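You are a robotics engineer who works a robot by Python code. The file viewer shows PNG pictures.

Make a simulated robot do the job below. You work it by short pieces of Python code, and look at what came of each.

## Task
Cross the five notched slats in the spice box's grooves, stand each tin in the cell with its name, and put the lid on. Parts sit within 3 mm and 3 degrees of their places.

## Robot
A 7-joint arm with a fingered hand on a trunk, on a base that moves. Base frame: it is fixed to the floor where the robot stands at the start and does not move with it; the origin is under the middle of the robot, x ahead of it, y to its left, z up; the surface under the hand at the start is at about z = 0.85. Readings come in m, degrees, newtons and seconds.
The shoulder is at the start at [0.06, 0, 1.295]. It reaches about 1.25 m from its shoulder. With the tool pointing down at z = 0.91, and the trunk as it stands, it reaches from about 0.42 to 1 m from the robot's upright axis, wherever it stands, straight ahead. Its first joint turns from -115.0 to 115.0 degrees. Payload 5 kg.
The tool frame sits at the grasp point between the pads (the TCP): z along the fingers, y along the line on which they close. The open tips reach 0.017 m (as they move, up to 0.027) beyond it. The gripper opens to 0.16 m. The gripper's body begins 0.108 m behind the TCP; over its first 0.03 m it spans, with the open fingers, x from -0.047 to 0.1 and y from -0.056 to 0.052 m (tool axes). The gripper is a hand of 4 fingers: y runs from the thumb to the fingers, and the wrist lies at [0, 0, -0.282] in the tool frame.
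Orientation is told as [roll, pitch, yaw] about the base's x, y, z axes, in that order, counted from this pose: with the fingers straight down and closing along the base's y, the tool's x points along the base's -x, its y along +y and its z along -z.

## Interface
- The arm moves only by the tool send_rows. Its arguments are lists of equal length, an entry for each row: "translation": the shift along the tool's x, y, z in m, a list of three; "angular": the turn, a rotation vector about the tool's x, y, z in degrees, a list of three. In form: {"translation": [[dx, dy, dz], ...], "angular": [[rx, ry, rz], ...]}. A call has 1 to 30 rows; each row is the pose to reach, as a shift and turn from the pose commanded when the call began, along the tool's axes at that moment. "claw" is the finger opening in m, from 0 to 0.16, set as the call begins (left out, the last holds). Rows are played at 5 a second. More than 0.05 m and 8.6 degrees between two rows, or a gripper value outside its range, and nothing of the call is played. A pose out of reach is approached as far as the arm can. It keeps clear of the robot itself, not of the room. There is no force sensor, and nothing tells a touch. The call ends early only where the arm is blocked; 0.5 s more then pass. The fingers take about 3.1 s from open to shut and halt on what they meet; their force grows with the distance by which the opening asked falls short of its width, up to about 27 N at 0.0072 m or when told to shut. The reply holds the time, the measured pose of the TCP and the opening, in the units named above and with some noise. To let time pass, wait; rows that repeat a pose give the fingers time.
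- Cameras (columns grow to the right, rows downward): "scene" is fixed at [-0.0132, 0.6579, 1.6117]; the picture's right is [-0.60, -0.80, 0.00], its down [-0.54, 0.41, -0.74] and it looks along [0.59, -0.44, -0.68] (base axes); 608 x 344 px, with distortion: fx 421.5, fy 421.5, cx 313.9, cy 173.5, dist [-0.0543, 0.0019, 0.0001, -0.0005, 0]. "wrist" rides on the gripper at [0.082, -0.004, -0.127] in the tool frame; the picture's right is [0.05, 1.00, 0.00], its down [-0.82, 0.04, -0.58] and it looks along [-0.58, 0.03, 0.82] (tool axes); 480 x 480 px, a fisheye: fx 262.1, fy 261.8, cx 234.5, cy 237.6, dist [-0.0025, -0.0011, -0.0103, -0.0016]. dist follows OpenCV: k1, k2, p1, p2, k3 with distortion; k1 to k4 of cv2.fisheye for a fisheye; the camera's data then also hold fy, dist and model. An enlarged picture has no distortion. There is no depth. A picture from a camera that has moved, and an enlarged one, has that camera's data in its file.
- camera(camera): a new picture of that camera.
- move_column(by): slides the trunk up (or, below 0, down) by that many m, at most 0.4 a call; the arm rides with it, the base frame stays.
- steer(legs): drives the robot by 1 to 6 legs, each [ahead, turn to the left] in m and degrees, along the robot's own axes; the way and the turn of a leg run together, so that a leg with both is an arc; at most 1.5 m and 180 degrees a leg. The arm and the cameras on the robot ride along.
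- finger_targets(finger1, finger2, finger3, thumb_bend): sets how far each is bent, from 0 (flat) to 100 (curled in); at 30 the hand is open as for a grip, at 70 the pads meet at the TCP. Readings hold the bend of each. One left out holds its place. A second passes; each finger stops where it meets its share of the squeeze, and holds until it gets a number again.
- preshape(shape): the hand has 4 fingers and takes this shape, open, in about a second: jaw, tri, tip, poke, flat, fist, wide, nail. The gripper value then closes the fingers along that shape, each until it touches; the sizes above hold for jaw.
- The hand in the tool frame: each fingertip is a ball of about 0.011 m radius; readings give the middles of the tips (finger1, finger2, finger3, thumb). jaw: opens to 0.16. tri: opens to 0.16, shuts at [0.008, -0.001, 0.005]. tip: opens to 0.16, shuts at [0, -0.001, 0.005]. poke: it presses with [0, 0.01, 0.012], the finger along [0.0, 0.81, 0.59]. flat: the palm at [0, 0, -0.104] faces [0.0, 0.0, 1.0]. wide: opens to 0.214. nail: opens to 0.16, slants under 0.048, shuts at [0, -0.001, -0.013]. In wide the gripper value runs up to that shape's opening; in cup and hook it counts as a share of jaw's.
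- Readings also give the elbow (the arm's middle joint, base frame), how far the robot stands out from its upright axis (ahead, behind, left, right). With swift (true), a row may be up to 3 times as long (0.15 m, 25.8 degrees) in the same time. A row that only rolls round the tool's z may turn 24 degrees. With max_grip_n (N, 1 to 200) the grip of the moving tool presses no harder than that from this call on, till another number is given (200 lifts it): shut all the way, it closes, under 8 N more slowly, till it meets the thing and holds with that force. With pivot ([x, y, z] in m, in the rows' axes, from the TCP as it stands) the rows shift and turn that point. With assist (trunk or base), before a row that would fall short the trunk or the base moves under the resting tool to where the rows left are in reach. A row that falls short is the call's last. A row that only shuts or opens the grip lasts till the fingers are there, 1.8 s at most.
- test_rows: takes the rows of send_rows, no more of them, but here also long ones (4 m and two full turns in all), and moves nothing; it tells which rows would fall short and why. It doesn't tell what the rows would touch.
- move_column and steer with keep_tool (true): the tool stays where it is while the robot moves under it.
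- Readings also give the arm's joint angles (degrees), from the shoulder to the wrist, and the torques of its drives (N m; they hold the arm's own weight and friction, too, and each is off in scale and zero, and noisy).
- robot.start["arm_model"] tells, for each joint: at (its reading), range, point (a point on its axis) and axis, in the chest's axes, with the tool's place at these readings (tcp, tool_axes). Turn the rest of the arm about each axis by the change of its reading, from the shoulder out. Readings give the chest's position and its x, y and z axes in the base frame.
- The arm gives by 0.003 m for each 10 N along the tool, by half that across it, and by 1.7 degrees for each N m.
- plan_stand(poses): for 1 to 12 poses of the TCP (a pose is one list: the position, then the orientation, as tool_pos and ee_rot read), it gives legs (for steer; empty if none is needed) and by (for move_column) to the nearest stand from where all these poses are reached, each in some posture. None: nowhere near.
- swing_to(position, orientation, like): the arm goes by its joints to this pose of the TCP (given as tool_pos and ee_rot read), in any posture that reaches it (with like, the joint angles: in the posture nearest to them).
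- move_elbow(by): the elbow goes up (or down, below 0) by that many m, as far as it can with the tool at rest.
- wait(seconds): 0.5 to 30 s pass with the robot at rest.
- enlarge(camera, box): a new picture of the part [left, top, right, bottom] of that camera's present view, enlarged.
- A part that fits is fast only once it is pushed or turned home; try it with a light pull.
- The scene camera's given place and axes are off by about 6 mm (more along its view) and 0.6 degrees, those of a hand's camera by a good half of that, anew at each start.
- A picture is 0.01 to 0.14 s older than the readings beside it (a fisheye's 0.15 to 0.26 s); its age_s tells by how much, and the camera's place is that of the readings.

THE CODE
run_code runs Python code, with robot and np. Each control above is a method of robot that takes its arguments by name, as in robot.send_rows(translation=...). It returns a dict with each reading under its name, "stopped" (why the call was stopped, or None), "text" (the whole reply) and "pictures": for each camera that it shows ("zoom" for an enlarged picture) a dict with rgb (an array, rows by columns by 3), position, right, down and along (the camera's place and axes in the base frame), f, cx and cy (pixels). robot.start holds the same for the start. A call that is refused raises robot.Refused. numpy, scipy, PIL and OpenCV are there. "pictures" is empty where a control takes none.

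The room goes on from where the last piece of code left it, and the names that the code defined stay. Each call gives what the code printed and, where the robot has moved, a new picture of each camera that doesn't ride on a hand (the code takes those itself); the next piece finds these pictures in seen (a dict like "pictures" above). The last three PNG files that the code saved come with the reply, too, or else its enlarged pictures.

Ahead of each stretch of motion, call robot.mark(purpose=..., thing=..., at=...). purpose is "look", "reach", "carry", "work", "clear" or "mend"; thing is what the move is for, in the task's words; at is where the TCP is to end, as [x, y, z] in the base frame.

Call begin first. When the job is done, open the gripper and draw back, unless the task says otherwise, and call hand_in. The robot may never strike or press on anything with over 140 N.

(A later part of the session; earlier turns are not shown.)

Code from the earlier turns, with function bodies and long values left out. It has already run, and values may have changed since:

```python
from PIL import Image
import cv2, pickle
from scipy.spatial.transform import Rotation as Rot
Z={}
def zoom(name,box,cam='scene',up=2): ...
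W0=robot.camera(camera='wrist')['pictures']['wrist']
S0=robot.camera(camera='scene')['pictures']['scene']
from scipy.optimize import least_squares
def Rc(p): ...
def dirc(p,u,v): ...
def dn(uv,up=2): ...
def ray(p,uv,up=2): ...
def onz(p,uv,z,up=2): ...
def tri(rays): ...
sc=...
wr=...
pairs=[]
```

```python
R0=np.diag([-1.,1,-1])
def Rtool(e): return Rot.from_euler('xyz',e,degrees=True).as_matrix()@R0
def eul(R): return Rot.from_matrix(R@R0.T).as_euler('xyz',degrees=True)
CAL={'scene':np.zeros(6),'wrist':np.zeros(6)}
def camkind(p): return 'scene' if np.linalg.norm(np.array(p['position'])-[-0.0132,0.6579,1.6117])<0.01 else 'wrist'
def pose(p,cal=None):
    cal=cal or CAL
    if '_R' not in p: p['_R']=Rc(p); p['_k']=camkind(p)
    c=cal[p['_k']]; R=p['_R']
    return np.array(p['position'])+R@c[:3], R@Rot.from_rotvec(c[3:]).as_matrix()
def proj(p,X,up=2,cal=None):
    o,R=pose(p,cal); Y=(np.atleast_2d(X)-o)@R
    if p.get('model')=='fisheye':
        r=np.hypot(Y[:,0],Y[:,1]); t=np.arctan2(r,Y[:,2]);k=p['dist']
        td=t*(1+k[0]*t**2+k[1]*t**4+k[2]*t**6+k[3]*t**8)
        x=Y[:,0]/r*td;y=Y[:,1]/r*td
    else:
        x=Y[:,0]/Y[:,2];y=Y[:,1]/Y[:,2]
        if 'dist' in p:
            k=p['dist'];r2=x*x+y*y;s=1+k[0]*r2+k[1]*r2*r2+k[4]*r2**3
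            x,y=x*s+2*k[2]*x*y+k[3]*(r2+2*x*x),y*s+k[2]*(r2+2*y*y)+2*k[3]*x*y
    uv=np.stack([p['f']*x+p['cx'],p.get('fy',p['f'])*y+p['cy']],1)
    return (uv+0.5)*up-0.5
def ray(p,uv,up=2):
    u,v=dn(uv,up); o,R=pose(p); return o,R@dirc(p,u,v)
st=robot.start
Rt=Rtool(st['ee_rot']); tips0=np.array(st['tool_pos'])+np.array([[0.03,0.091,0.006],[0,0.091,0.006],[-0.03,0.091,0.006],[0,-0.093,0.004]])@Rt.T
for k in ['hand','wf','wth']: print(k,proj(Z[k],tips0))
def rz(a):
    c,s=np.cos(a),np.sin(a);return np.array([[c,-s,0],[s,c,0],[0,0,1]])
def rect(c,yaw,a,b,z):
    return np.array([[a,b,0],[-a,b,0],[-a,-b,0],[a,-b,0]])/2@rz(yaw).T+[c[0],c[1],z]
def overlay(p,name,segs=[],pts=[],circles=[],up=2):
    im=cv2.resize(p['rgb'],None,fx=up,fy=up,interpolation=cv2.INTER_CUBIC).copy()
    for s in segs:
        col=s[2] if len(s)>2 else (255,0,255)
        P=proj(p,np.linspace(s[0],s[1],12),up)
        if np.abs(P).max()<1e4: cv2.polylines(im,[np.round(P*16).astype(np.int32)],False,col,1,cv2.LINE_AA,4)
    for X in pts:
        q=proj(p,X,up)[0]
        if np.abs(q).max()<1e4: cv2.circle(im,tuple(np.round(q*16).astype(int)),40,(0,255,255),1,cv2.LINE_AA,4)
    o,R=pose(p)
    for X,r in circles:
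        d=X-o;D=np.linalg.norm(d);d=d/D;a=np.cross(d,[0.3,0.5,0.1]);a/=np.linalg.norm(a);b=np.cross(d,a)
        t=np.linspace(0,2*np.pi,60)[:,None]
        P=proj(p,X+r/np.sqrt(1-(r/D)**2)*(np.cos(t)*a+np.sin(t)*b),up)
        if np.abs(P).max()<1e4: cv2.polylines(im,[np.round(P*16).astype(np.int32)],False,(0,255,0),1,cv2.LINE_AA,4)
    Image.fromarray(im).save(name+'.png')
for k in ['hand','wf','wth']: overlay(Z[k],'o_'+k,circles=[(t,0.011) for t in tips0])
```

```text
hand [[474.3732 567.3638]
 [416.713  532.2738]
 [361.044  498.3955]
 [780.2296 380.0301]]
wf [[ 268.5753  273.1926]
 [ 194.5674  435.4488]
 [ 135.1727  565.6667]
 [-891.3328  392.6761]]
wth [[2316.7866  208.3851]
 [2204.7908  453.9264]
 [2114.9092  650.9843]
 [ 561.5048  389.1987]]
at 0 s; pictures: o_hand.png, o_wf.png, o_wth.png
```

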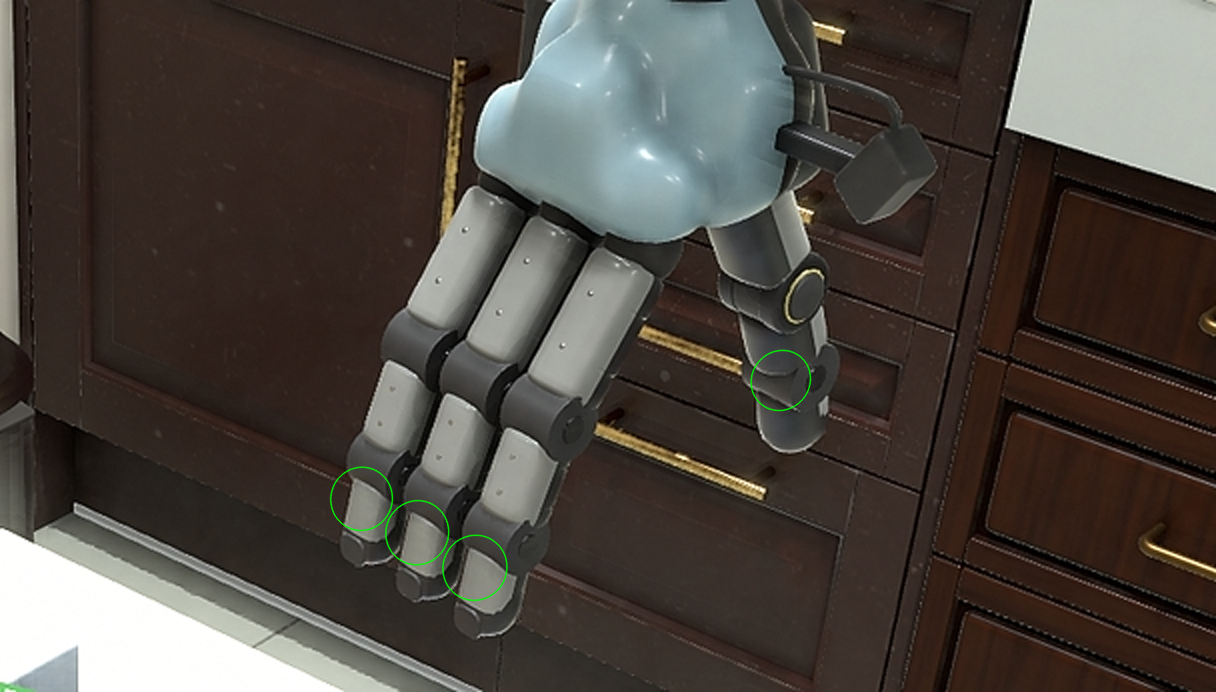

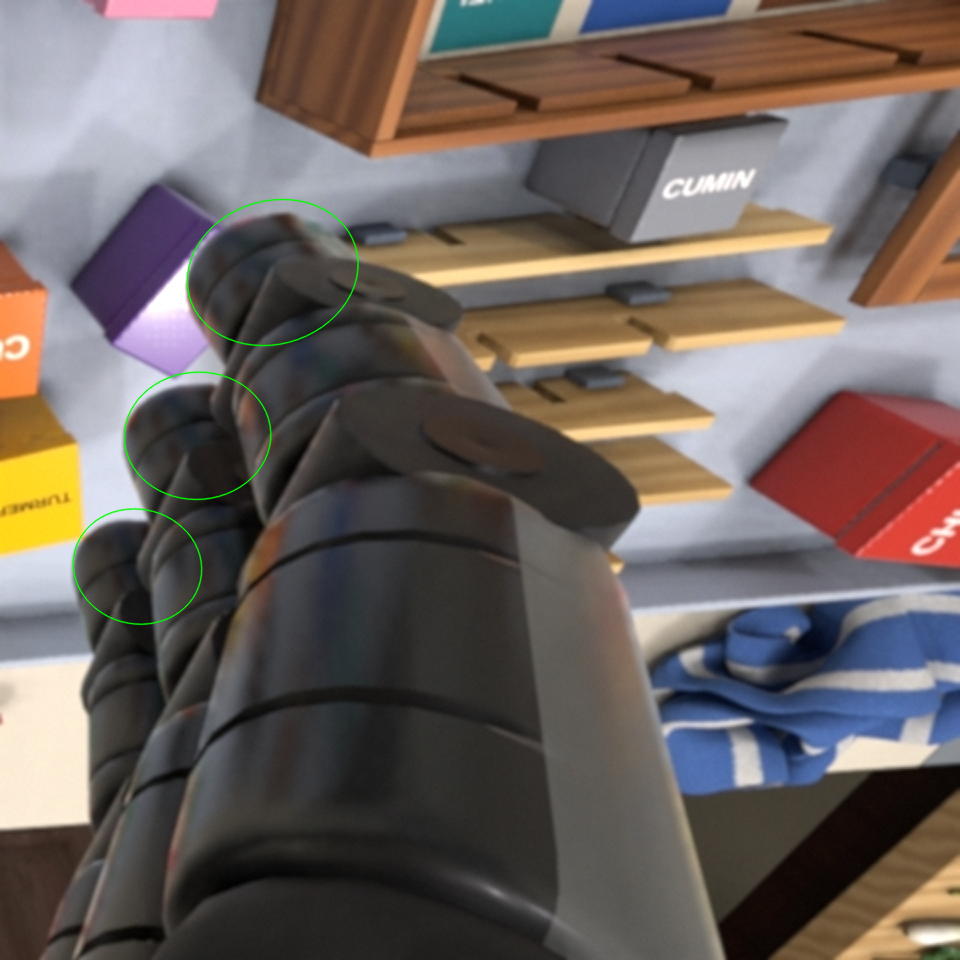

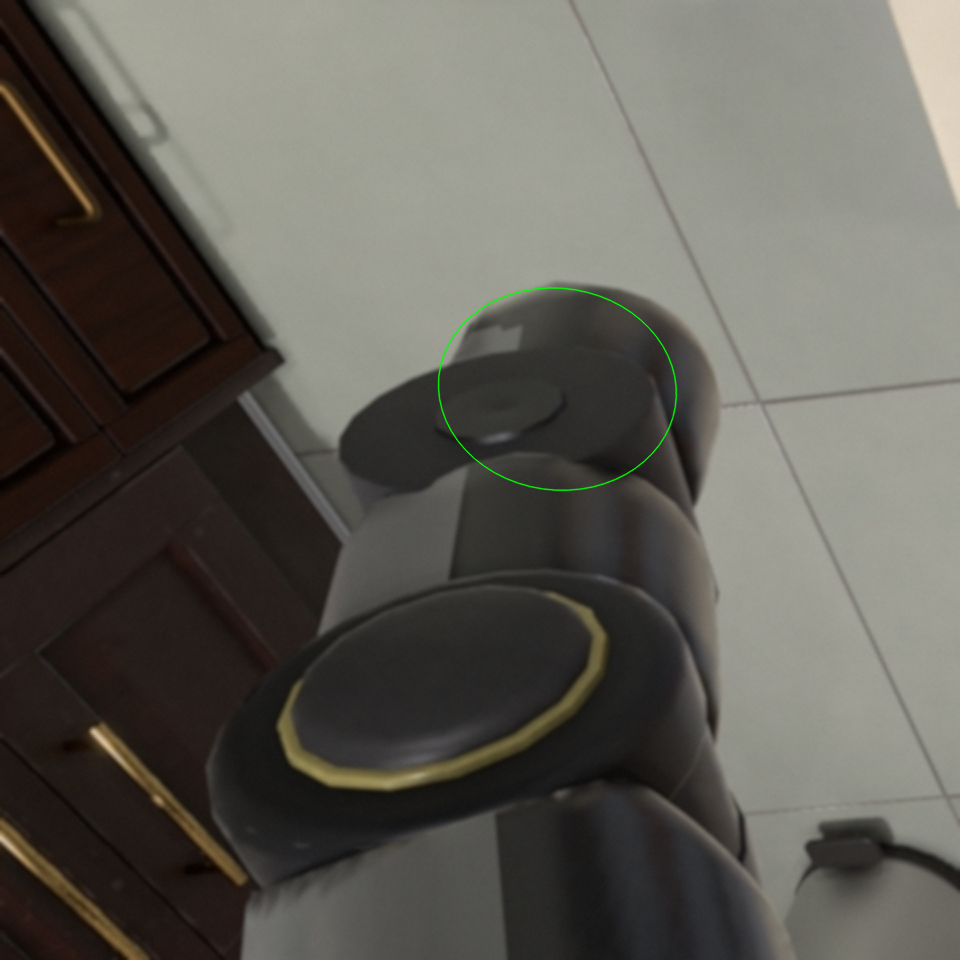

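```python
zoom('sA',[190,155,282,210])
zoom('sB',[205,133,297,188])
zoom('gA',[270,156,372,214])
```

```text
sA (346, 608, 3) 2635.7 793.0 116.0 6.25 times; it has an f, cx and cy of its own
sB (346, 608, 3) 2635.7 698.6 254.4 6.25 times; it has an f, cx and cy of its own
gA (346, 608, 3) 2505.9 261.3 104.1 5.95 times; it has an f, cx and cy of its own
at 0 s; pictures: sA.png, sB.png, gA.png
```

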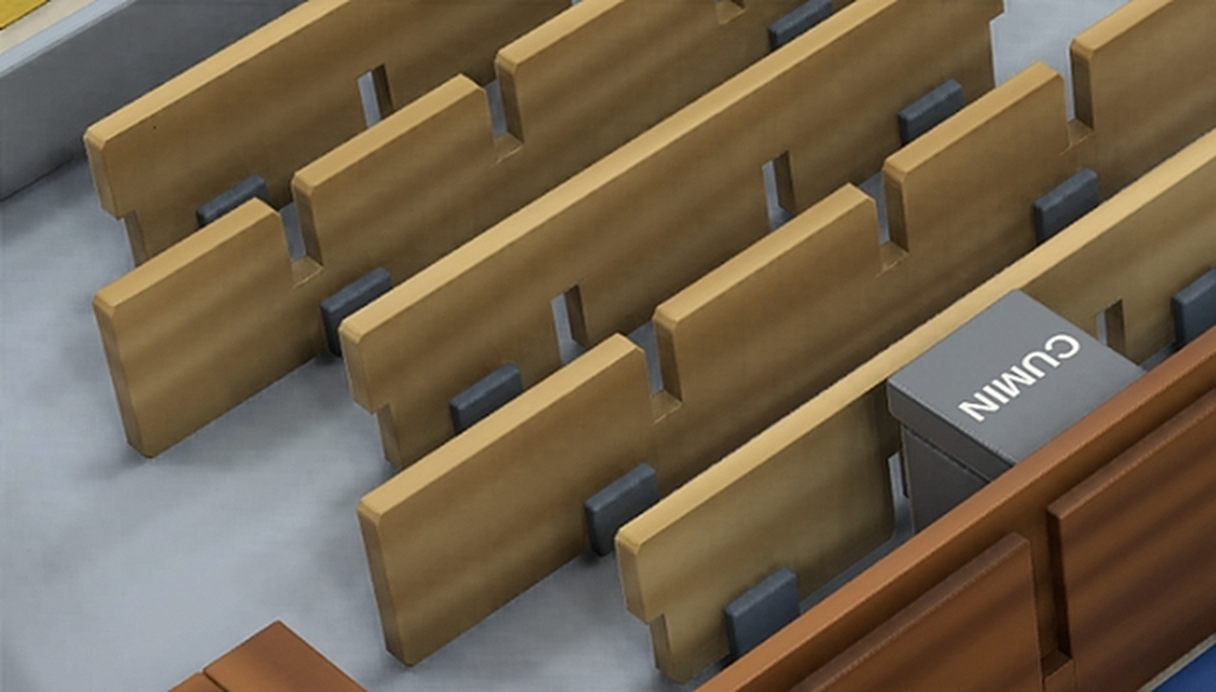

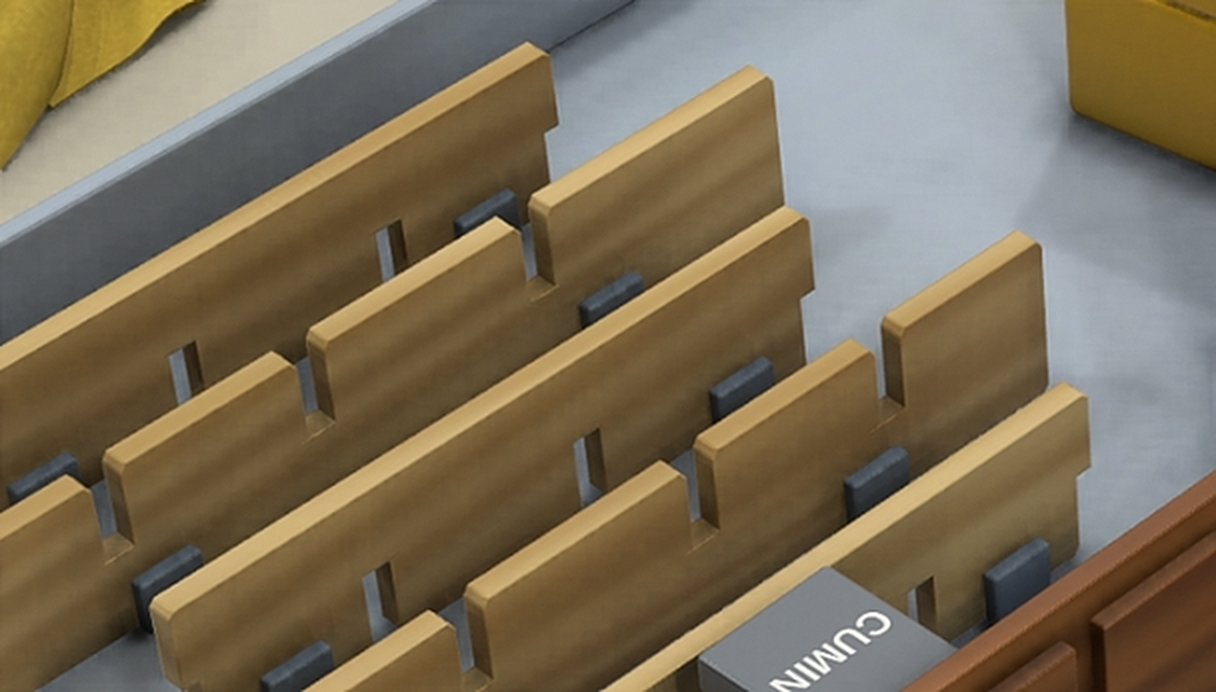

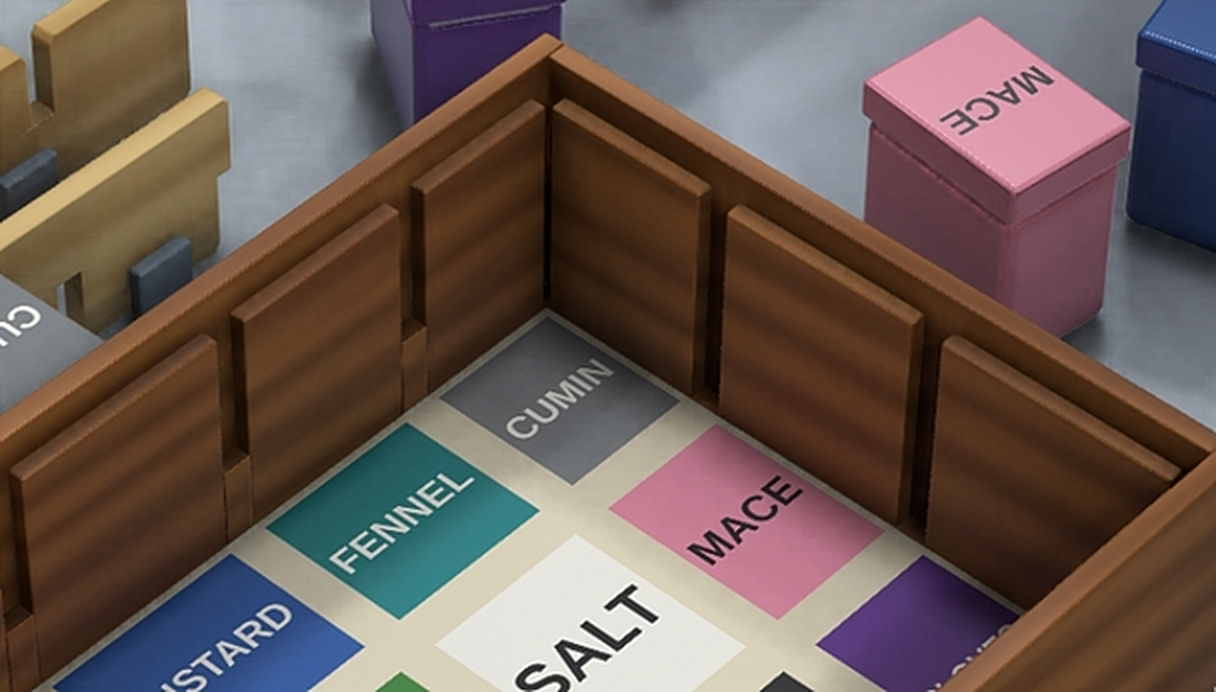

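```python
CELL={'CLOVES':(0,0),'PEPPER':(0,1),'TURMERIC':(0,2),'CHILLI':(0,3),'MACE':(1,0),'SALT':(1,1),'CARDAMOM':(1,2),'CURRY':(1,3),'CUMIN':(2,0),'FENNEL':(2,1),'MUSTARD':(2,2),'CINNAMON':(2,3)}
P={}; PRI={}
def setp(n,v,pri=None):
    P[n]=np.atleast_1d(np.array(v,float)).copy()
    if pri is not None: PRI[n]=(P[n].copy(),np.array(pri,float))
setp('scene',np.zeros(6),[.006,.006,.010,.0105,.0105,.0105]); setp('wrist',np.zeros(6),[.0035,.0035,.0035,.006,.006,.006])
setp('box',[0.514,0.275,np.radians(10)]); setp('boxd',[0.183,0.24,0.928,0.853,0.862])
setp('lx',[-.08,-.025,-.018,.03,.04,.08]); setp('ly',[-.11,-.075,-.065,-.02,-.01,.04,.05,.11])
def B(P,x,y,z): 
    b=P['box']; return rz(b[2])@[x,y,0]+[b[0],b[1],z]
def lab(n,sx,sy):
    i,j=CELL[n]; return lambda P:B(P,P['lx'][2*i+sx],P['ly'][2*j+sy],P['boxd'][4])
def bc(sx,sy,zi): return lambda P:B(P,sx*P['boxd'][0]/2,sy*P['boxd'][1]/2,P['boxd'][zi])
OBS=[]
def ob(z,uv,fn,s=1.5,tag=''): OBS.append((z,np.array(uv,float),fn,s,tag))
SK={'t':(1,0),'r':(0,0),'b':(0,1),'l':(1,1)}
for z,d in {'gA':{'CUMIN':dict(t=(547,317),r=(680,401),b=(572,486),l=(440,398)),'FENNEL':dict(t=(408,422),r=(540,511),b=(399,620),l=(265,527)),'MACE':dict(t=(716,424),r=(886,531),b=(778,619),l=(610,509)),'SALT':dict(t=(576,535),r=(745,649),l=(436,646)),'MUSTARD':dict(t=(232,554),r=(364,647)),'CLOVES':dict(t=(923,555),l=(816,645)),'PEPPER':dict(t=(783,672)),'CARDAMOM':dict(t=(403,673))},
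 'bx2':{'MUSTARD':dict(t=(451,61),r=(540,124),b=(418,217),l=(328,153)),'CARDAMOM':dict(t=(565,140),r=(681,221),b=(559,321),l=(444,236)),'SALT':dict(t=(683,47),r=(799,124),b=(704,202),l=(589,123)),'CINNAMON':dict(t=(303,170),r=(394,237)),'CURRY':dict(t=(418,255),r=(535,341)),'TURMERIC':dict(t=(708,240),l=(586,341)),'CHILLI':dict(t=(561,361)),'PEPPER':dict(t=(825,140),l=(730,219))}}.items():
    for n,e in d.items():
        for k,uv in e.items(): ob(z,uv,lab(n,*SK[k]),tag=n+k)
for n,q in {'PEPPER':[(402,512),(497,497),(442,641),(359,654)],'TURMERIC':[(522,492),(635,473),(561,622),(463,637)],'CHILLI':[(660,467),(796,445),(702,600),(584,618)],'CARDAMOM':[(451,662),(548,648),(507,746),(413,759)],'CURRY':[(570,645),(684,628),(630,728),(521,743)],'FENNEL':[(313,793),(385,783),(360,847),(293,857)],'MUSTARD':[(402,780),(489,768),(458,834),(378,845)],'CINNAMON':[(508,765),(612,752),(577,818),(476,832)]}.items():
    for uv,s in zip(q,[(0,0),(0,1),(1,1),(1,0)]): ob('wbox',uv,lab(n,*s),2,tag=n)
for z,uv,a in [('bx2',(67,127),(1,1,2)),('bx2',(556,501),(-1,1,2)),('bx2',(560,673),(-1,1,3)),('bx2',(97,303),(1,1,3)),('bx2',(1116,169),(-1,-1,3)),('bx1',(666,31),(1,-1,2)),('bx1',(1141,318),(-1,-1,2)),('wbox',(262,912),(1,-1,2)),('wbox',(405,436),(-1,-1,2)),('wbox',(718,857),(1,1,2)),('wbox',(285,505),(-1,-1,3)),('wbox',(199,882),(1,-1,3)),('wf',(371,157),(1,-1,2)),('wf',(257,100),(1,-1,3))]:
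    ob(z,uv,bc(*a),2,'box')
setp('tinz',[0.906])
def tinc(n,k): return lambda P: rect(P[n][:2],P[n][2],P[n][3],P[n][4],P['tinz'][0])[k]
def init_tin(n,z,pts):
    A=np.array([onz(Z[z],q,P['tinz'][0]) for q in pts]); c=A.mean(0); e=A[0]-A[1]; f=A[1]-A[2]
    setp(n,[c[0],c[1],np.arctan2(e[1],e[0]),np.linalg.norm(e),np.linalg.norm(f)])
def add_tin(n,z,pts,s=2):
    Rr=rect(P[n][:2],P[n][2],P[n][3],P[n][4],P['tinz'][0])
    A=np.array([onz(Z[z],q,P['tinz'][0]) for q in pts])
    for a,q in zip(A,pts):
        k=np.argmin(np.linalg.norm((Rr-Rr.mean(0))-(a-A.mean(0)),axis=1)); ob(z,q,tinc(n,k),s,n)
for n in sc: init_tin(n,'tins1',sc[n]); add_tin(n,'tins1',sc[n])
for n,(z,pts) in wr.items(): add_tin(n,z,pts)
for n,pts in {'SALT':[(409,256),(511,364),(324,467),(224,354)],'CHILLI':[(857,106),(945,255),(707,353),(620,197)]}.items():
    init_tin(n,'tins2',pts); add_tin(n,'tins2',pts)
q=[(1018,289),(1160,378),(1027,468),(887,381)]
init_tin('CUMIN','sA',q); add_tin('CUMIN','sA',q); OBS[-3]=OBS[-3][:3]+(30,'x'); OBS[-2]=OBS[-2][:3]+(30,'x')
add_tin('CUMIN','wf',[(676,137),(789,121),(733,229),(629,241)],3)
for uv,t in zip([(487,607),(428,572),(371,537),(790,418)],tips0): ob('hand',uv,(lambda t:lambda P:t)(t),4,'tip')
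for uv,t in zip([(268,286),(195,447),(135,577)],tips0): ob('wf',uv,(lambda t:lambda P:t)(t),10,'tip')
ob('wth',(585,400),lambda P:tips0[3],15,'tip')
EXTRA=[]
def solve(free=None,obs=None,show=True):
    free=free or list(P); obs=OBS if obs is None else obs
    idx=np.cumsum([0]+[len(P[k]) for k in free])
    def un(x):
        Q=dict(P)
        for k,a,b in zip(free,idx[:-1],idx[1:]): Q[k]=x[a:b]
        return Q
    def res(x):
        Q=un(x); r=[]
        byz={}
        for o in obs: byz.setdefault(o[0],[]).append(o)
        for z,l in byz.items():
            r.append(((proj(Z[z],np.array([o[2](Q) for o in l]),2,Q)-np.array([o[1] for o in l]))/np.array([o[3] for o in l])[:,None]).ravel())
        for k in free:
            if k in PRI: r.append((Q[k]-PRI[k][0])/PRI[k][1])
        for f in EXTRA: r.append(np.atleast_1d(f(Q)))
        return np.concatenate(r)
    s=least_squares(res,np.concatenate([P[k] for k in free]),loss='soft_l1',x_scale=0.001,max_nfev=40)
    P.update({k:v.copy() for k,v in un(s.x).items()}); CAL.update(scene=P['scene'],wrist=P['wrist'])
    sd=np.sqrt(np.diag(np.linalg.pinv(s.jac.T@s.jac)))
    if show:
        print('cost',s.cost,len(s.fun))
        for k,a,b in zip(free,idx[:-1],idx[1:]): print(k,P[k],'+-',sd[a:b]*1000)
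        for o in obs:
            e=proj(Z[o[0]],o[2](P))[0]-o[1]
            if np.abs(e).max()>2.5*o[3]: print('  big',o[0],o[1],o[4],e)
solve()
```

```text
cost 47.41526098040622 372
scene [-0.0032 -0.0078  0.0057  0.0057  0.0012 -0.0052] +- [4.361  2.611  7.6745 1.5691 3.7685 3.5227]
wrist [-0.0004 -0.0005 -0.0033  0.0006 -0.0062 -0.0051] +- [1.1153 0.9572 1.286  2.2793 3.6806 3.9306]
box [0.5174 0.269  0.1811] +- [1.84   2.1098 4.8058]
boxd [0.1806 0.2371 0.9371 0.8642 0.8715] +- [1.5021 1.8961 1.9228 2.485  2.3759]
lx [-0.0784 -0.025  -0.0148  0.0309  0.0412  0.0789] +- [0.7304 0.3402 0.313  0.3937 0.4542 0.719 ]
ly [-0.107  -0.0732 -0.0631 -0.0211 -0.0111  0.039   0.049   0.106 ] +- [0.9051 0.6631 0.5868 0.3619 0.3281 0.4545 0.507  1.1197]
tinz [0.9186] +- [2.0036]
FENNEL [ 0.4965  0.0003 -0.2253  0.0421  0.0379] +- [ 1.1997  1.0338 10.1322  0.5487  0.6269]
MUSTARD [0.5615 0.0237 0.3911 0.038  0.0495] +- [ 0.9845  0.8692 10.4894  0.6234  0.747 ]
MACE [0.5704 0.0932 0.051  0.046  0.0341] +- [ 1.096   1.0209 10.9799  0.6174  0.6418]
CINNAMON [ 0.5818 -0.0624  0.2561  0.0376  0.058 ] +- [0.9393 1.0591 9.4463 0.6237 0.7894]
PEPPER [ 0.6938 -0.0216  0.7732  0.0539  0.0413] +- [1.2678 0.8822 9.5292 0.6886 0.6526]
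CURRY [0.7152 0.0614 0.1884 0.0463 0.0581] +- [1.4056 0.9813 9.3466 0.7389 0.6989]
TURMERIC [0.7886 0.1045 0.3478 0.0538 0.0496] +- [1.901  1.3662 9.6615 0.8023 0.6957]
CLOVES [0.691  0.1432 1.1436 0.0339 0.0546] +- [ 1.5845  1.4401 15.421   0.8791  1.5698]
CARDAMOM [0.8898 0.0504 0.4759 0.046  0.0491] +- [ 2.6577  1.5424 12.6229  0.8745  0.8152]
SALT [0.7835 0.606  0.1421 0.0463 0.0423] +- [3.6223 4.8724 8.9957 0.7597 0.534 ]
CHILLI [ 0.7692  0.5186 -0.0521  0.0579  0.0538] +- [3.186  4.1732 8.926  0.8626 0.6915]
CUMIN [0.6351 0.3036 0.2071 0.0372 0.0345] +- [ 1.842   2.4051 14.7276  0.8631  0.596 ]
  big wbox [507. 746.] CARDAMOM [-5.2986  0.6706]
at 0 s; pictures: none, as the robot has not moved
```

```python
def toB(X):
    b=P['box']; return (np.atleast_2d(X)-[b[0],b[1],0])@rz(b[2])
def onplane(p,uv,X0,n,up=2):
    o,d=ray(p,uv,up); return o+d*((np.array(X0)-o)@n)/(d@n)
zm=P['boxd'][3]
ex=rz(P['box'][2])[:,0]; ey=rz(P['box'][2])[:,1]
for n,uv in [('L1',(408,666)),('L2',(148,458)),('S1',(678,683))]:
    X=onz(Z['sA'],uv,zm); print(n,toB(X)*1000)
    for q in {'L1':[(380,518)],'L2':[(113,311)],'S1':[(637,548),(645,622)]}[n]: print('   ',toB(onplane(Z['sA'],q,X,ex))*1000)
zt=0.910
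for n,l in {'S1':[('sA',(637,548)),('sA',(616,535)),('sB',(1088,398)),('sB',(1064,382))],'L1':[('sA',(380,518)),('sA',(358,505)),('sB',(1041,246)),('sB',(1018,230))],'S2':[('sA',(358,338)),('sA',(338,324)),('sB',(808,221)),('sB',(786,206))],'L2':[('sA',(113,311)),('sA',(93,298)),('sB',(773,80)),('sB',(750,65))],'S3':[('sA',(103,143)),('sA',(84,133)),('sB',(550,56)),('sB',(529,42))]}.items():
    print(n,[np.round(toB(onz(Z[z],q,zt))[0,:2]*1000,1) for z,q in l])
```

```text
L1 [[194.205  112.0976 864.2082]]
    [[194.205  111.364  904.3784]]
L2 [[278.0476 112.091  864.2082]]
    [[278.0476 111.6717 904.4928]]
S1 [[152.5366  79.5094 864.2082]]
    [[152.5366  83.6372 904.5462]]
    [[152.5366  84.5915 885.1935]]
S1 [array([148. ,  86.6]), array([153.4,  87.1]), array([146.4, -79.5]), array([153.5, -79.6])]
L1 [array([189.2, 114.2]), array([194.9, 114.9]), array([ 188., -107.]), array([ 195.3, -107.4])]
S2 [array([231.4,  86.8]), array([237.4,  87. ]), array([229.9, -79.4]), array([237. , -79.6])]
L2 [array([272.4, 114.5]), array([278.4, 114.9]), array([ 271.2, -107.1]), array([ 278.8, -107.3])]
S3 [array([314.9,  86.4]), array([320.3,  87.2]), array([313.2, -79.7]), array([320.4, -79.9])]
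at 0 s; pictures: none, as the robot has not moved
```

```python
T0=np.array(st['tool_pos'])
for n,a,b in [('DIP',(528,546),('wf',(368,286))),('PIP',(572,429),('wf',(483,444))),('thIP',(815,378),('wth',(500,410))),('thMP',(805,295),('wth',(442,682)))]:
    X,e=tri([ray(Z['hand'],a),ray(Z[b[0]],b[1])]); print(n,(X-T0)@Rt*1000,np.array(e)*1000)
xs={'S1':152.5,'L1':194.2,'S2':236.1,'L2':278.0,'S3':319.8}
def sp(n,z,uv): return np.round(toB(onplane(Z[z],uv,B(P,xs[n]/1000,0,0),ex))[0,1:]*1000,1)
for n,l in {'L1':[('sA',(652,425)),('sA',(682,405)),('sB',(691,551)),('sB',(720,531)),('sB',(877,428)),('sB',(903,409)),('sB',(1047,385)),('sB',(1041,246))],
 'L2':[('sA',(297,287)),('sA',(323,269)),('sB',(308,440)),('sB',(335,423)),('sB',(530,302)),('sB',(555,286)),('sB',(773,80))],
 'S1':[('sB',(907,594)),('sB',(934,576)),('sA',(887,461)),('sB',(1091,466)),('sB',(1077,478)),('sA',(645,622)),('sA',(663,612))],
 'S2':[('sA',(550,302)),('sA',(579,285)),('sB',(573,443)),('sB',(599,427)),('sB',(816,288)),('sB',(802,298)),('sA',(372,412)),('sA',(389,403))],
 'S3':[('sA',(358,79)),('sA',(384,63)),('sB',(375,233)),('sB',(401,219)),('sB',(558,124)),('sB',(545,134)),('sA',(119,216)),('sA',(135,209))]}.items():
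    print(n,[tuple(sp(n,z,q)) for z,q in l])
# grooves
for nm,pl,l in [('far',(B(P,0.0809,0,0),ex),[(544,108),(420,191),(398,211),(240,320),(215,343),(20,479),(427,326),(402,345),(247,455),(222,473),(402,415),(427,398)]),
             ('end',(B(P,0,-0.109,0),ey),[(553,108),(700,195),(728,214),(912,325),(943,343),(1170,482),(693,392),(719,408)])]:
    print(nm,[tuple(np.round(toB(onplane(Z['gA'],q,*pl))[0]*1000,1)) for q in l])
print(toB(onz(Z['gA'],(552,57),P['boxd'][2]))*1000,toB(onz(Z['gA'],(547,33),P['boxd'][2]))*1000,toB(onz(Z['gA'],(547,308),P['boxd'][4]))*1000)
```

```text
DIP [ 41.2802  85.2426 -20.268 ] [0.2526 0.2526]
PIP [ 42.0766  71.3841 -58.9916] [0.0022 0.0022]
thIP [ 11.8773 -87.4497 -18.4079] [0.0192 0.0192]
thMP [ 14.0541 -70.1031 -56.4971] [0.3628 0.3628]
L1 [(np.float64(48.3), np.float64(883.6)), (np.float64(40.6), np.float64(883.6)), (np.float64(-11.7), np.float64(883.6)), (np.float64(-19.6), np.float64(883.8)), (np.float64(-63.5), np.float64(883.5)), (np.float64(-71.0), np.float64(883.9)), (np.float64(-112.3), np.float64(864.4)), (np.float64(-112.7), np.float64(903.1))]
L2 [(np.float64(71.3), np.float64(883.5)), (np.float64(64.7), np.float64(884.0)), (np.float64(19.9), np.float64(883.7)), (np.float64(12.8), np.float64(883.8)), (np.float64(-40.4), np.float64(884.1)), (np.float64(-47.5), np.float64(884.3)), (np.float64(-112.7), np.float64(903.3))]
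S1 [(np.float64(-32.7), np.float64(883.8)), (np.float64(-40.2), np.float64(883.6)), (np.float64(23.6), np.float64(883.8)), (np.float64(-85.1), np.float64(884.1)), (np.float64(-81.0), np.float64(883.5)), (np.float64(84.6), np.float64(885.2)), (np.float64(80.3), np.float64(884.6))]
S2 [(np.float64(39.8), np.float64(884.4)), (np.float64(32.3), np.float64(884.0)), (np.float64(-16.4), np.float64(884.6)), (np.float64(-23.5), np.float64(884.4)), (np.float64(-85.0), np.float64(884.6)), (np.float64(-80.9), np.float64(884.3)), (np.float64(84.4), np.float64(885.2)), (np.float64(80.3), np.float64(884.8))]
S3 [(np.float64(23.5), np.float64(884.6)), (np.float64(16.6), np.float64(884.8)), (np.float64(-32.2), np.float64(884.8)), (np.float64(-39.4), np.float64(884.5)), (np.float64(-84.3), np.float64(884.9)), (np.float64(-80.4), np.float64(884.3)), (np.float64(84.3), np.float64(885.8)), (np.float64(80.5), np.float64(885.2))]
far [(np.float64(80.9), np.float64(-107.3), np.float64(929.8)), (np.float64(80.9), np.float64(-70.0), np.float64(931.3)), (np.float64(80.9), np.float64(-63.5), np.float64(930.1)), (np.float64(80.9), np.float64(-18.4), np.float64(931.1)), (np.float64(80.9), np.float64(-11.4), np.float64(929.8)), (np.float64(80.9), np.float64(41.0), np.float64(930.6)), (np.float64(80.9), np.float64(-71.6), np.float64(892.3)), (np.float64(80.9), np.float64(-64.0), np.float64(892.1)), (np.float64(80.9), np.float64(-18.6), np.float64(893.2)), (np.float64(80.9), np.float64(-11.5), np.float64(893.3)), (np.float64(80.9), np.float64(-63.7), np.float64(872.0)), (np.float64(80.9), np.float64(-71.3), np.float64(871.5))]
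end [(np.float64(79.9), np.float64(-109.0), np.float64(929.3)), (np.float64(39.5), np.float64(-109.0), np.float64(929.9)), (np.float64(31.9), np.float64(-109.0), np.float64(929.3)), (np.float64(-16.2), np.float64(-109.0), np.float64(929.5)), (np.float64(-24.1), np.float64(-109.0), np.float64(929.7)), (np.float64(-80.0), np.float64(-109.0), np.float64(929.4)), (np.float64(39.3), np.float64(-109.0), np.float64(873.9)), (np.float64(32.1), np.float64(-109.0), np.float64(874.1))]
[[  84.9423 -114.0968  937.0521]] [[  90.8894 -119.0673  937.0521]] [[  80.9295 -108.9298  871.5277]]
at 0 s; pictures: none, as the robot has not moved
```

```python
from scipy.spatial.transform import Slerp
CMD={'p':np.array(st['tool_pos'],float),'R':Rtool([0,0,0]),'e':np.array([0.,0,0])}
def Re(e):
    # e=[tilt about tool x, tilt about tool y, yaw]
    return Rtool([0,0,e[2]])@Rot.from_rotvec([e[0],e[1],0],degrees=True).as_matrix()
def plan(wps,v=0.22,w=41,acc=0.45,blend=0.04,vend=None,start=None):
    s0=start or CMD
    Q=[np.r_[s0['p'],s0['e']]]+[np.r_[p,([0,0,e] if np.isscalar(e) else e)] for p,e in wps]
    Q=np.array(Q,float); pts=[Q[0]]
    for i in range(1,len(Q)):
        if i<len(Q)-1:
            l0=np.linalg.norm(Q[i,:3]-Q[i-1,:3]);l1=np.linalg.norm(Q[i+1,:3]-Q[i,:3])
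            b=blend[i-1] if isinstance(blend,(list,tuple)) else blend
            b0,b1=(b if isinstance(b,tuple) else (b,b))
            a=Q[i]+(Q[i-1]-Q[i])*min(b0/max(l0,1e-6),1 if i==1 else 0.5); c=Q[i]+(Q[i+1]-Q[i])*min(b1/max(l1,1e-6),1 if i==len(Q)-2 else 0.5)
            pts+=list(np.linspace(pts[-1],a,60)[1:]); t=np.linspace(0,1,60)[1:,None]
            pts+=list((1-t)**2*a+2*t*(1-t)*Q[i]+t*t*c)
        else: pts+=list(np.linspace(pts[-1],Q[i],60)[1:])
    pts=np.array(pts); d=np.diff(pts,axis=0)
    ds=np.maximum(np.linalg.norm(d[:,:3],axis=1),np.linalg.norm(d[:,3:],axis=1)*v/w)+1e-9
    s=np.r_[0,np.cumsum(ds)]; ss=np.linspace(0,s[-1],2001); sm=(ss[1:]+ss[:-1])/2
    vv=np.minimum(v,np.minimum(np.sqrt(2*acc*sm),np.sqrt(2*acc*0.7*(s[-1]-sm))))
    tt=np.r_[0,np.cumsum(np.diff(ss)/vv)]; n=max(1,int(np.ceil(tt[-1]/0.2)))
    sk=np.interp(np.linspace(0,tt[-1],n+1)[1:],tt,ss)
    return np.stack([np.interp(sk,s,pts[:,j]) for j in range(6)],1)
def rows(K,s0=None):
    s0=s0 or CMD
    return dict(translation=[list(map(float,(k[:3]-s0['p'])@s0['R'])) for k in K],angular=[list(map(float,Rot.from_matrix(s0['R'].T@Re(k[3:])).as_rotvec(degrees=True))) for k in K])
LAST={}
def rep(r):
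    LAST.clear();LAST.update(r)
    Rm=Rtool(r['ee_rot'])
    print('t',r['clock'],'stopped',r['stopped'],'pos',r['tool_pos'],'err mm',np.round((np.array(r['tool_pos'])-CMD['p'])*1000,1),'rot err',np.round(Rot.from_matrix(CMD['R'].T@Rm).as_rotvec(degrees=True),2),'gap',r['finger_gap'])
    print('  bend',r['bend'],'tips',np.round(np.array(r['fingertips'])*1000,1).tolist(),'q',r['joint angles'],'tq',r['joint torques'])
def play(K,**kw):
    while len(K):
        k=K[:30];K=K[30:]
        r=robot.send_rows(**rows(k),**kw)
        CMD.update(p=k[-1][:3].copy(),e=k[-1][3:].copy(),R=Re(k[-1][3:]))
        rep(r)
        if r['stopped']: print(r['text']);break
    return r
def move(wps,v=0.22,w=41,acc=0.45,blend=0.04,**kw): return play(plan(wps,v,w,acc,blend),**kw)
def grip(claw,n=1,**kw): return play(np.array([np.r_[CMD['p'],CMD['e']]]*n),claw=claw,**kw)
def Bw(x,y,z): return B(P,x/1000,y/1000,z/1000)
yb=np.degrees(P['box'][2])
K=plan([(Bw(197.2,0,990),yb-90),(Bw(197.2,0,950),yb-90)]);print(len(K));print(robot.test_rows(**rows(K))['text'])
for nm,p,yw in [('L2+100',Bw(281,0,900),yb+90),('box+100',Bw(-20,0,905),yb+90),('box-260',Bw(-20,0,905),yb-270),('box-170',Bw(0,-68,905),yb-180),('salt',[0.7835,0.606,0.92],-80),('cloves',Bw(-52,-90,930),10),('fennel',[0.4965,0,0.92],0)]:
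    K=plan([(p,yw)],w=60,v=0.3);print(nm,len(K),robot.test_rows(**rows(K[-30:]))['text'])
```

```text
14
every row is in reach
fingertips at the last pose, as now bent (base frame): [[0.795, 0.35, 0.943], [0.8, 0.321, 0.943], [0.806, 0.291, 0.943], [0.621, 0.288, 0.946]]
L2+100 13 every row is in reach
fingertips at the last pose, as now bent (base frame): [[0.711, 0.274, 0.893], [0.705, 0.303, 0.893], [0.7, 0.333, 0.893], [0.884, 0.336, 0.896]]
box+100 13 every row is in reach
fingertips at the last pose, as now bent (base frame): [[0.415, 0.22, 0.897], [0.409, 0.249, 0.897], [0.404, 0.279, 0.897], [0.588, 0.282, 0.9]]
box-260 26 would fall short: row 17, 18 (row 17: joint 7 at its end (1 is at the shoulder); short by 0.001 m and 10.0 degrees; another posture of the arm reaches the last pose; with assist the robot looks for a place from which the rows are in reach)
fingertips at the last pose, as now bent (base frame): [[0.415, 0.22, 0.897], [0.409, 0.249, 0.897], [0.404, 0.279, 0.897], [0.588, 0.282, 0.9]]
box-170 19 every row is in reach
fingertips at the last pose, as now bent (base frame): [[0.576, 0.119, 0.897], [0.546, 0.114, 0.897], [0.517, 0.108, 0.897], [0.513, 0.293, 0.9]]
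salt 16 every row is in reach
fingertips at the last pose, as now bent (base frame): [[0.867, 0.651, 0.913], [0.872, 0.622, 0.913], [0.877, 0.592, 0.913], [0.693, 0.59, 0.916]]
cloves 10 every row is in reach
fingertips at the last pose, as now bent (base frame): [[0.438, 0.254, 0.922], [0.467, 0.26, 0.922], [0.497, 0.265, 0.922], [0.499, 0.08, 0.925]]
fennel 8 every row is in reach
fingertips at the last pose, as now bent (base frame): [[0.467, 0.09, 0.912], [0.497, 0.09, 0.912], [0.527, 0.09, 0.912], [0.497, -0.092, 0.915]]
at 0 s; pictures: scene
```

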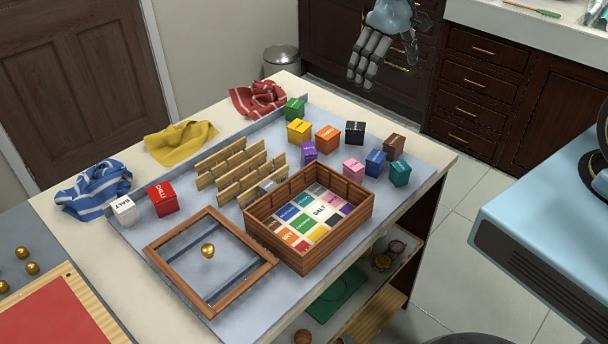

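```python
def snap(name,box,cam='scene'):
    p=robot.enlarge(camera=cam,box=[int(round(b)) for b in box])['pictures']['zoom']; Z[name]=p; p['cmd']=(CMD['p'].copy(),CMD['e'].copy()); return p
def full(name,cam='wrist'):
    p=robot.camera(camera=cam)['pictures'][cam]; Z[name]=p; p['cmd']=(CMD['p'].copy(),CMD['e'].copy()); return p
def show(name,up=2):
    im=Image.fromarray(Z[name]['rgb']); im.resize((im.width*up,im.height*up),Image.LANCZOS).save(name+'.png')
Z['W0']=W0; Z['S0']=S0
for i,b in enumerate([[400,45,478,155],[260,12,330,82],[200,65,270,135],[275,65,380,135],[228,148,345,228],[295,205,355,270],[260,252,315,308],[335,155,385,220],[420,155,476,215]]): snap('w0_%d'%i,b,'wrist')
for i,b in enumerate([[275,92,345,150],[295,115,372,170],[335,130,415,190],[340,115,410,165],[238,180,340,238],[285,185,380,242],[250,222,352,280],[135,205,235,262],[190,205,290,262],[140,262,240,320],[190,255,290,315]]): snap('s0_%d'%i,b)
tgt=Bw(197.2,0,955)
robot.mark(purpose='reach',thing='long notched slat',at=list(map(float,Bw(197.2,0,905))))
r=move([(Bw(197.2,0,1010),yb-90),(tgt,yb-90)],claw=0.014,blend=[(0.15,0.05)])
full('W1');show('W1')
zoom('h1',[190,60,340,210])
```

```text
t 3.3 stopped None pos [0.7133, 0.3042, 0.9551] err mm [ 1.9 -0.3  0.1] rot err [ 0.    0.3  -0.03] gap 0.0156
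  bend [67.0, 67.0, 67.0, 66.0] tips [[30.2, 17.0, 5.7], [-0.4, 17.4, 5.8], [-30.2, 16.4, 5.9], [-0.2, -20.6, 4.6]] q [-24.6, 50.2, 0.4, 93.4, 0.0, 36.3, 14.4] tq [1.46, -45.59, 1.1, -10.26, -0.34, 0.39, -0.11]
h1 (346, 608, 3) 963.8 416.8 261.6 2.29 times; it has an f, cx and cy of its own
at 3 s; pictures: scene, W1.png, h1.png
```

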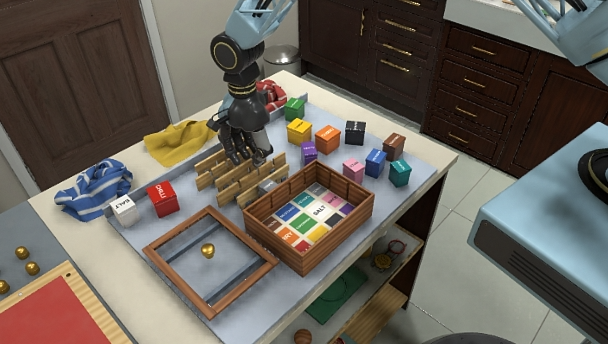

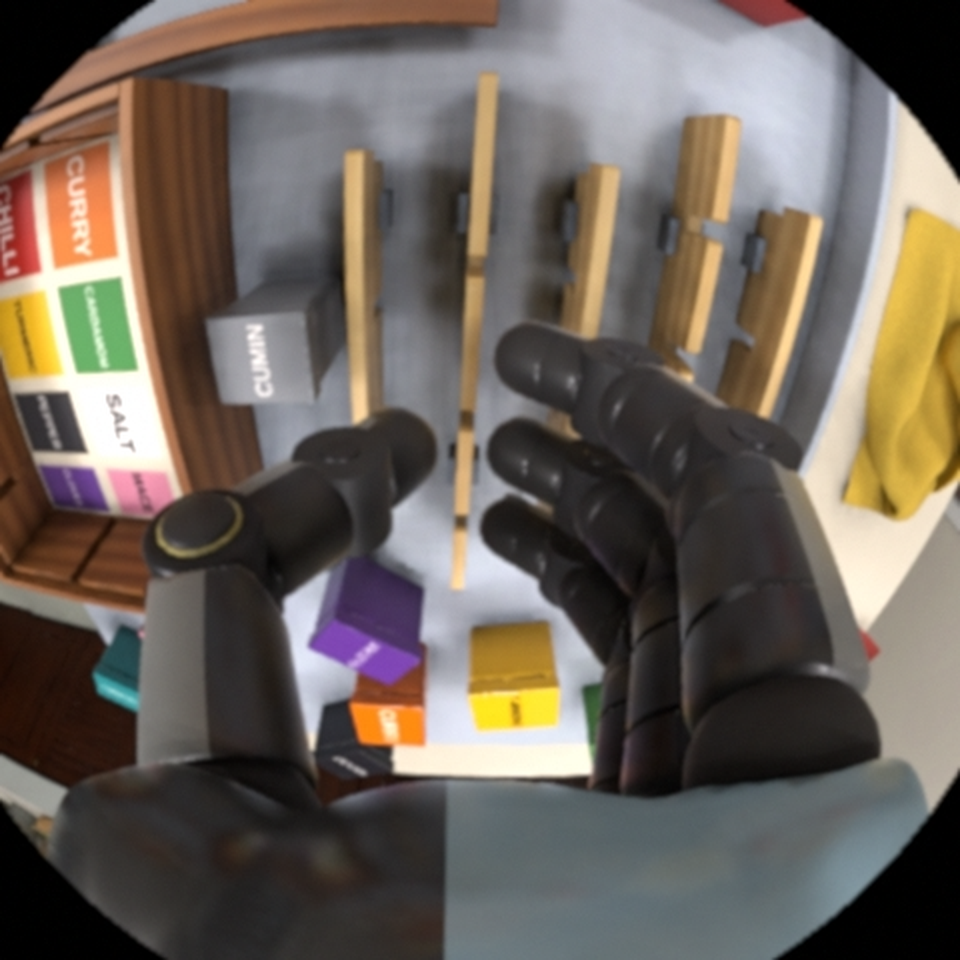

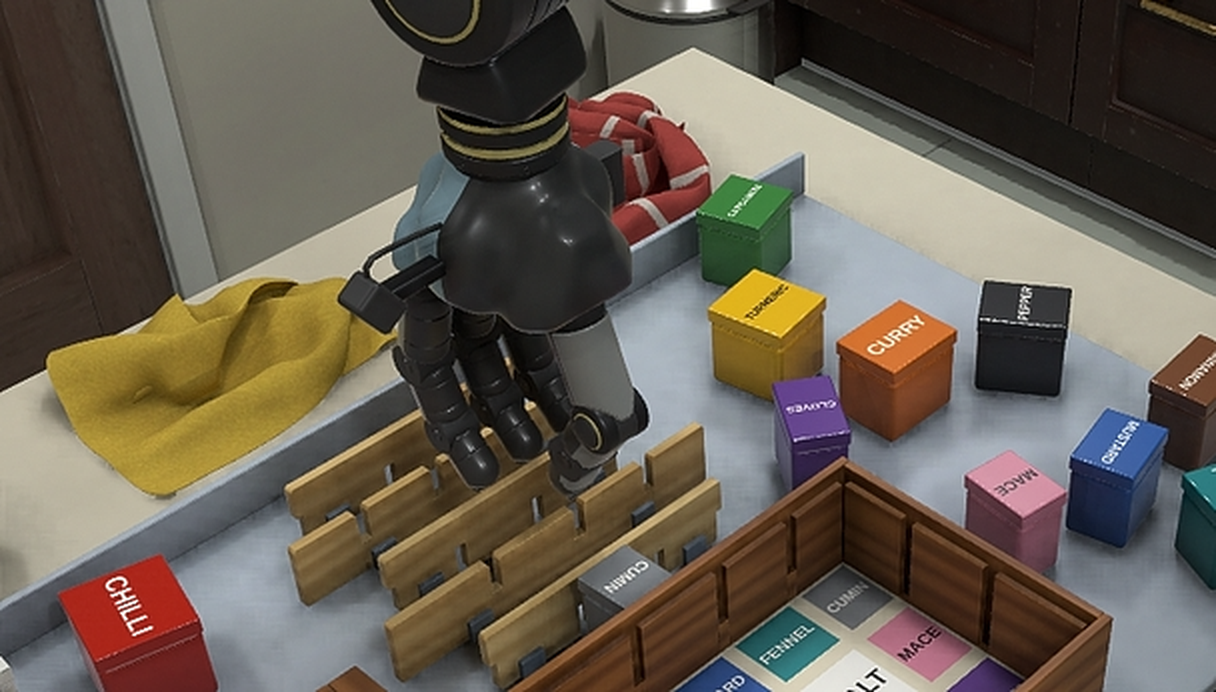

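```python
print(LAST['text'])
zoom('w1a',[160,25,320,185],cam='wrist')
zoom('w1b',[150,150,330,330],cam='wrist')
zoom('h1b',[215,110,290,175])
```

```text
clock: 3.3
tool_pos: [0.7133, 0.3042, 0.9551]
ee_rot: [0.0, 0.3, -79.6]
finger_gap: 0.0156
shape: jaw
bend: [67.0, 67.0, 67.0, 66.0]
fingertips: [[0.0302, 0.017, 0.0057], [-0.0004, 0.0174, 0.0058], [-0.0302, 0.0164, 0.0059], [-0.0002, -0.0206, 0.0046]]
joint angles: [-24.6, 50.2, 0.4, 93.4, 0.0, 36.3, 14.4]
joint torques: [1.46, -45.59, 1.1, -10.26, -0.34, 0.39, -0.11]
elbow: [0.4338, 0.1718, 1.5812]
joints allow a turn about the tool's z of: [200.0, -230.0]
trunk travel left (down, up): [-0.65, 0.34]
robot x, y, heading: [0.0013, 0.0045, -0.0]
stands out: [0.787, 0.31, 0.409, 0.35]
chest position: [-0.0, 0.0008, 1.2952]
chest axes: [[1.0, 0.0001, -0.0001], [-0.0001, 1.0, -0.0002], [0.0001, 0.0002, 1.0]]
w1a (480, 480, 3) 519.5 223.2 585.7 1.98 times; it has an f, cx and cy of its own
w1b (480, 480, 3) 637.8 223.8 232.8 2.43 times; it has an f, cx and cy of its own
h1b (346, 608, 3) 2232.6 630.0 337.7 5.30 times; it has an f, cx and cy of its own
at 3 s; pictures: w1a.png, w1b.png, h1b.png
```

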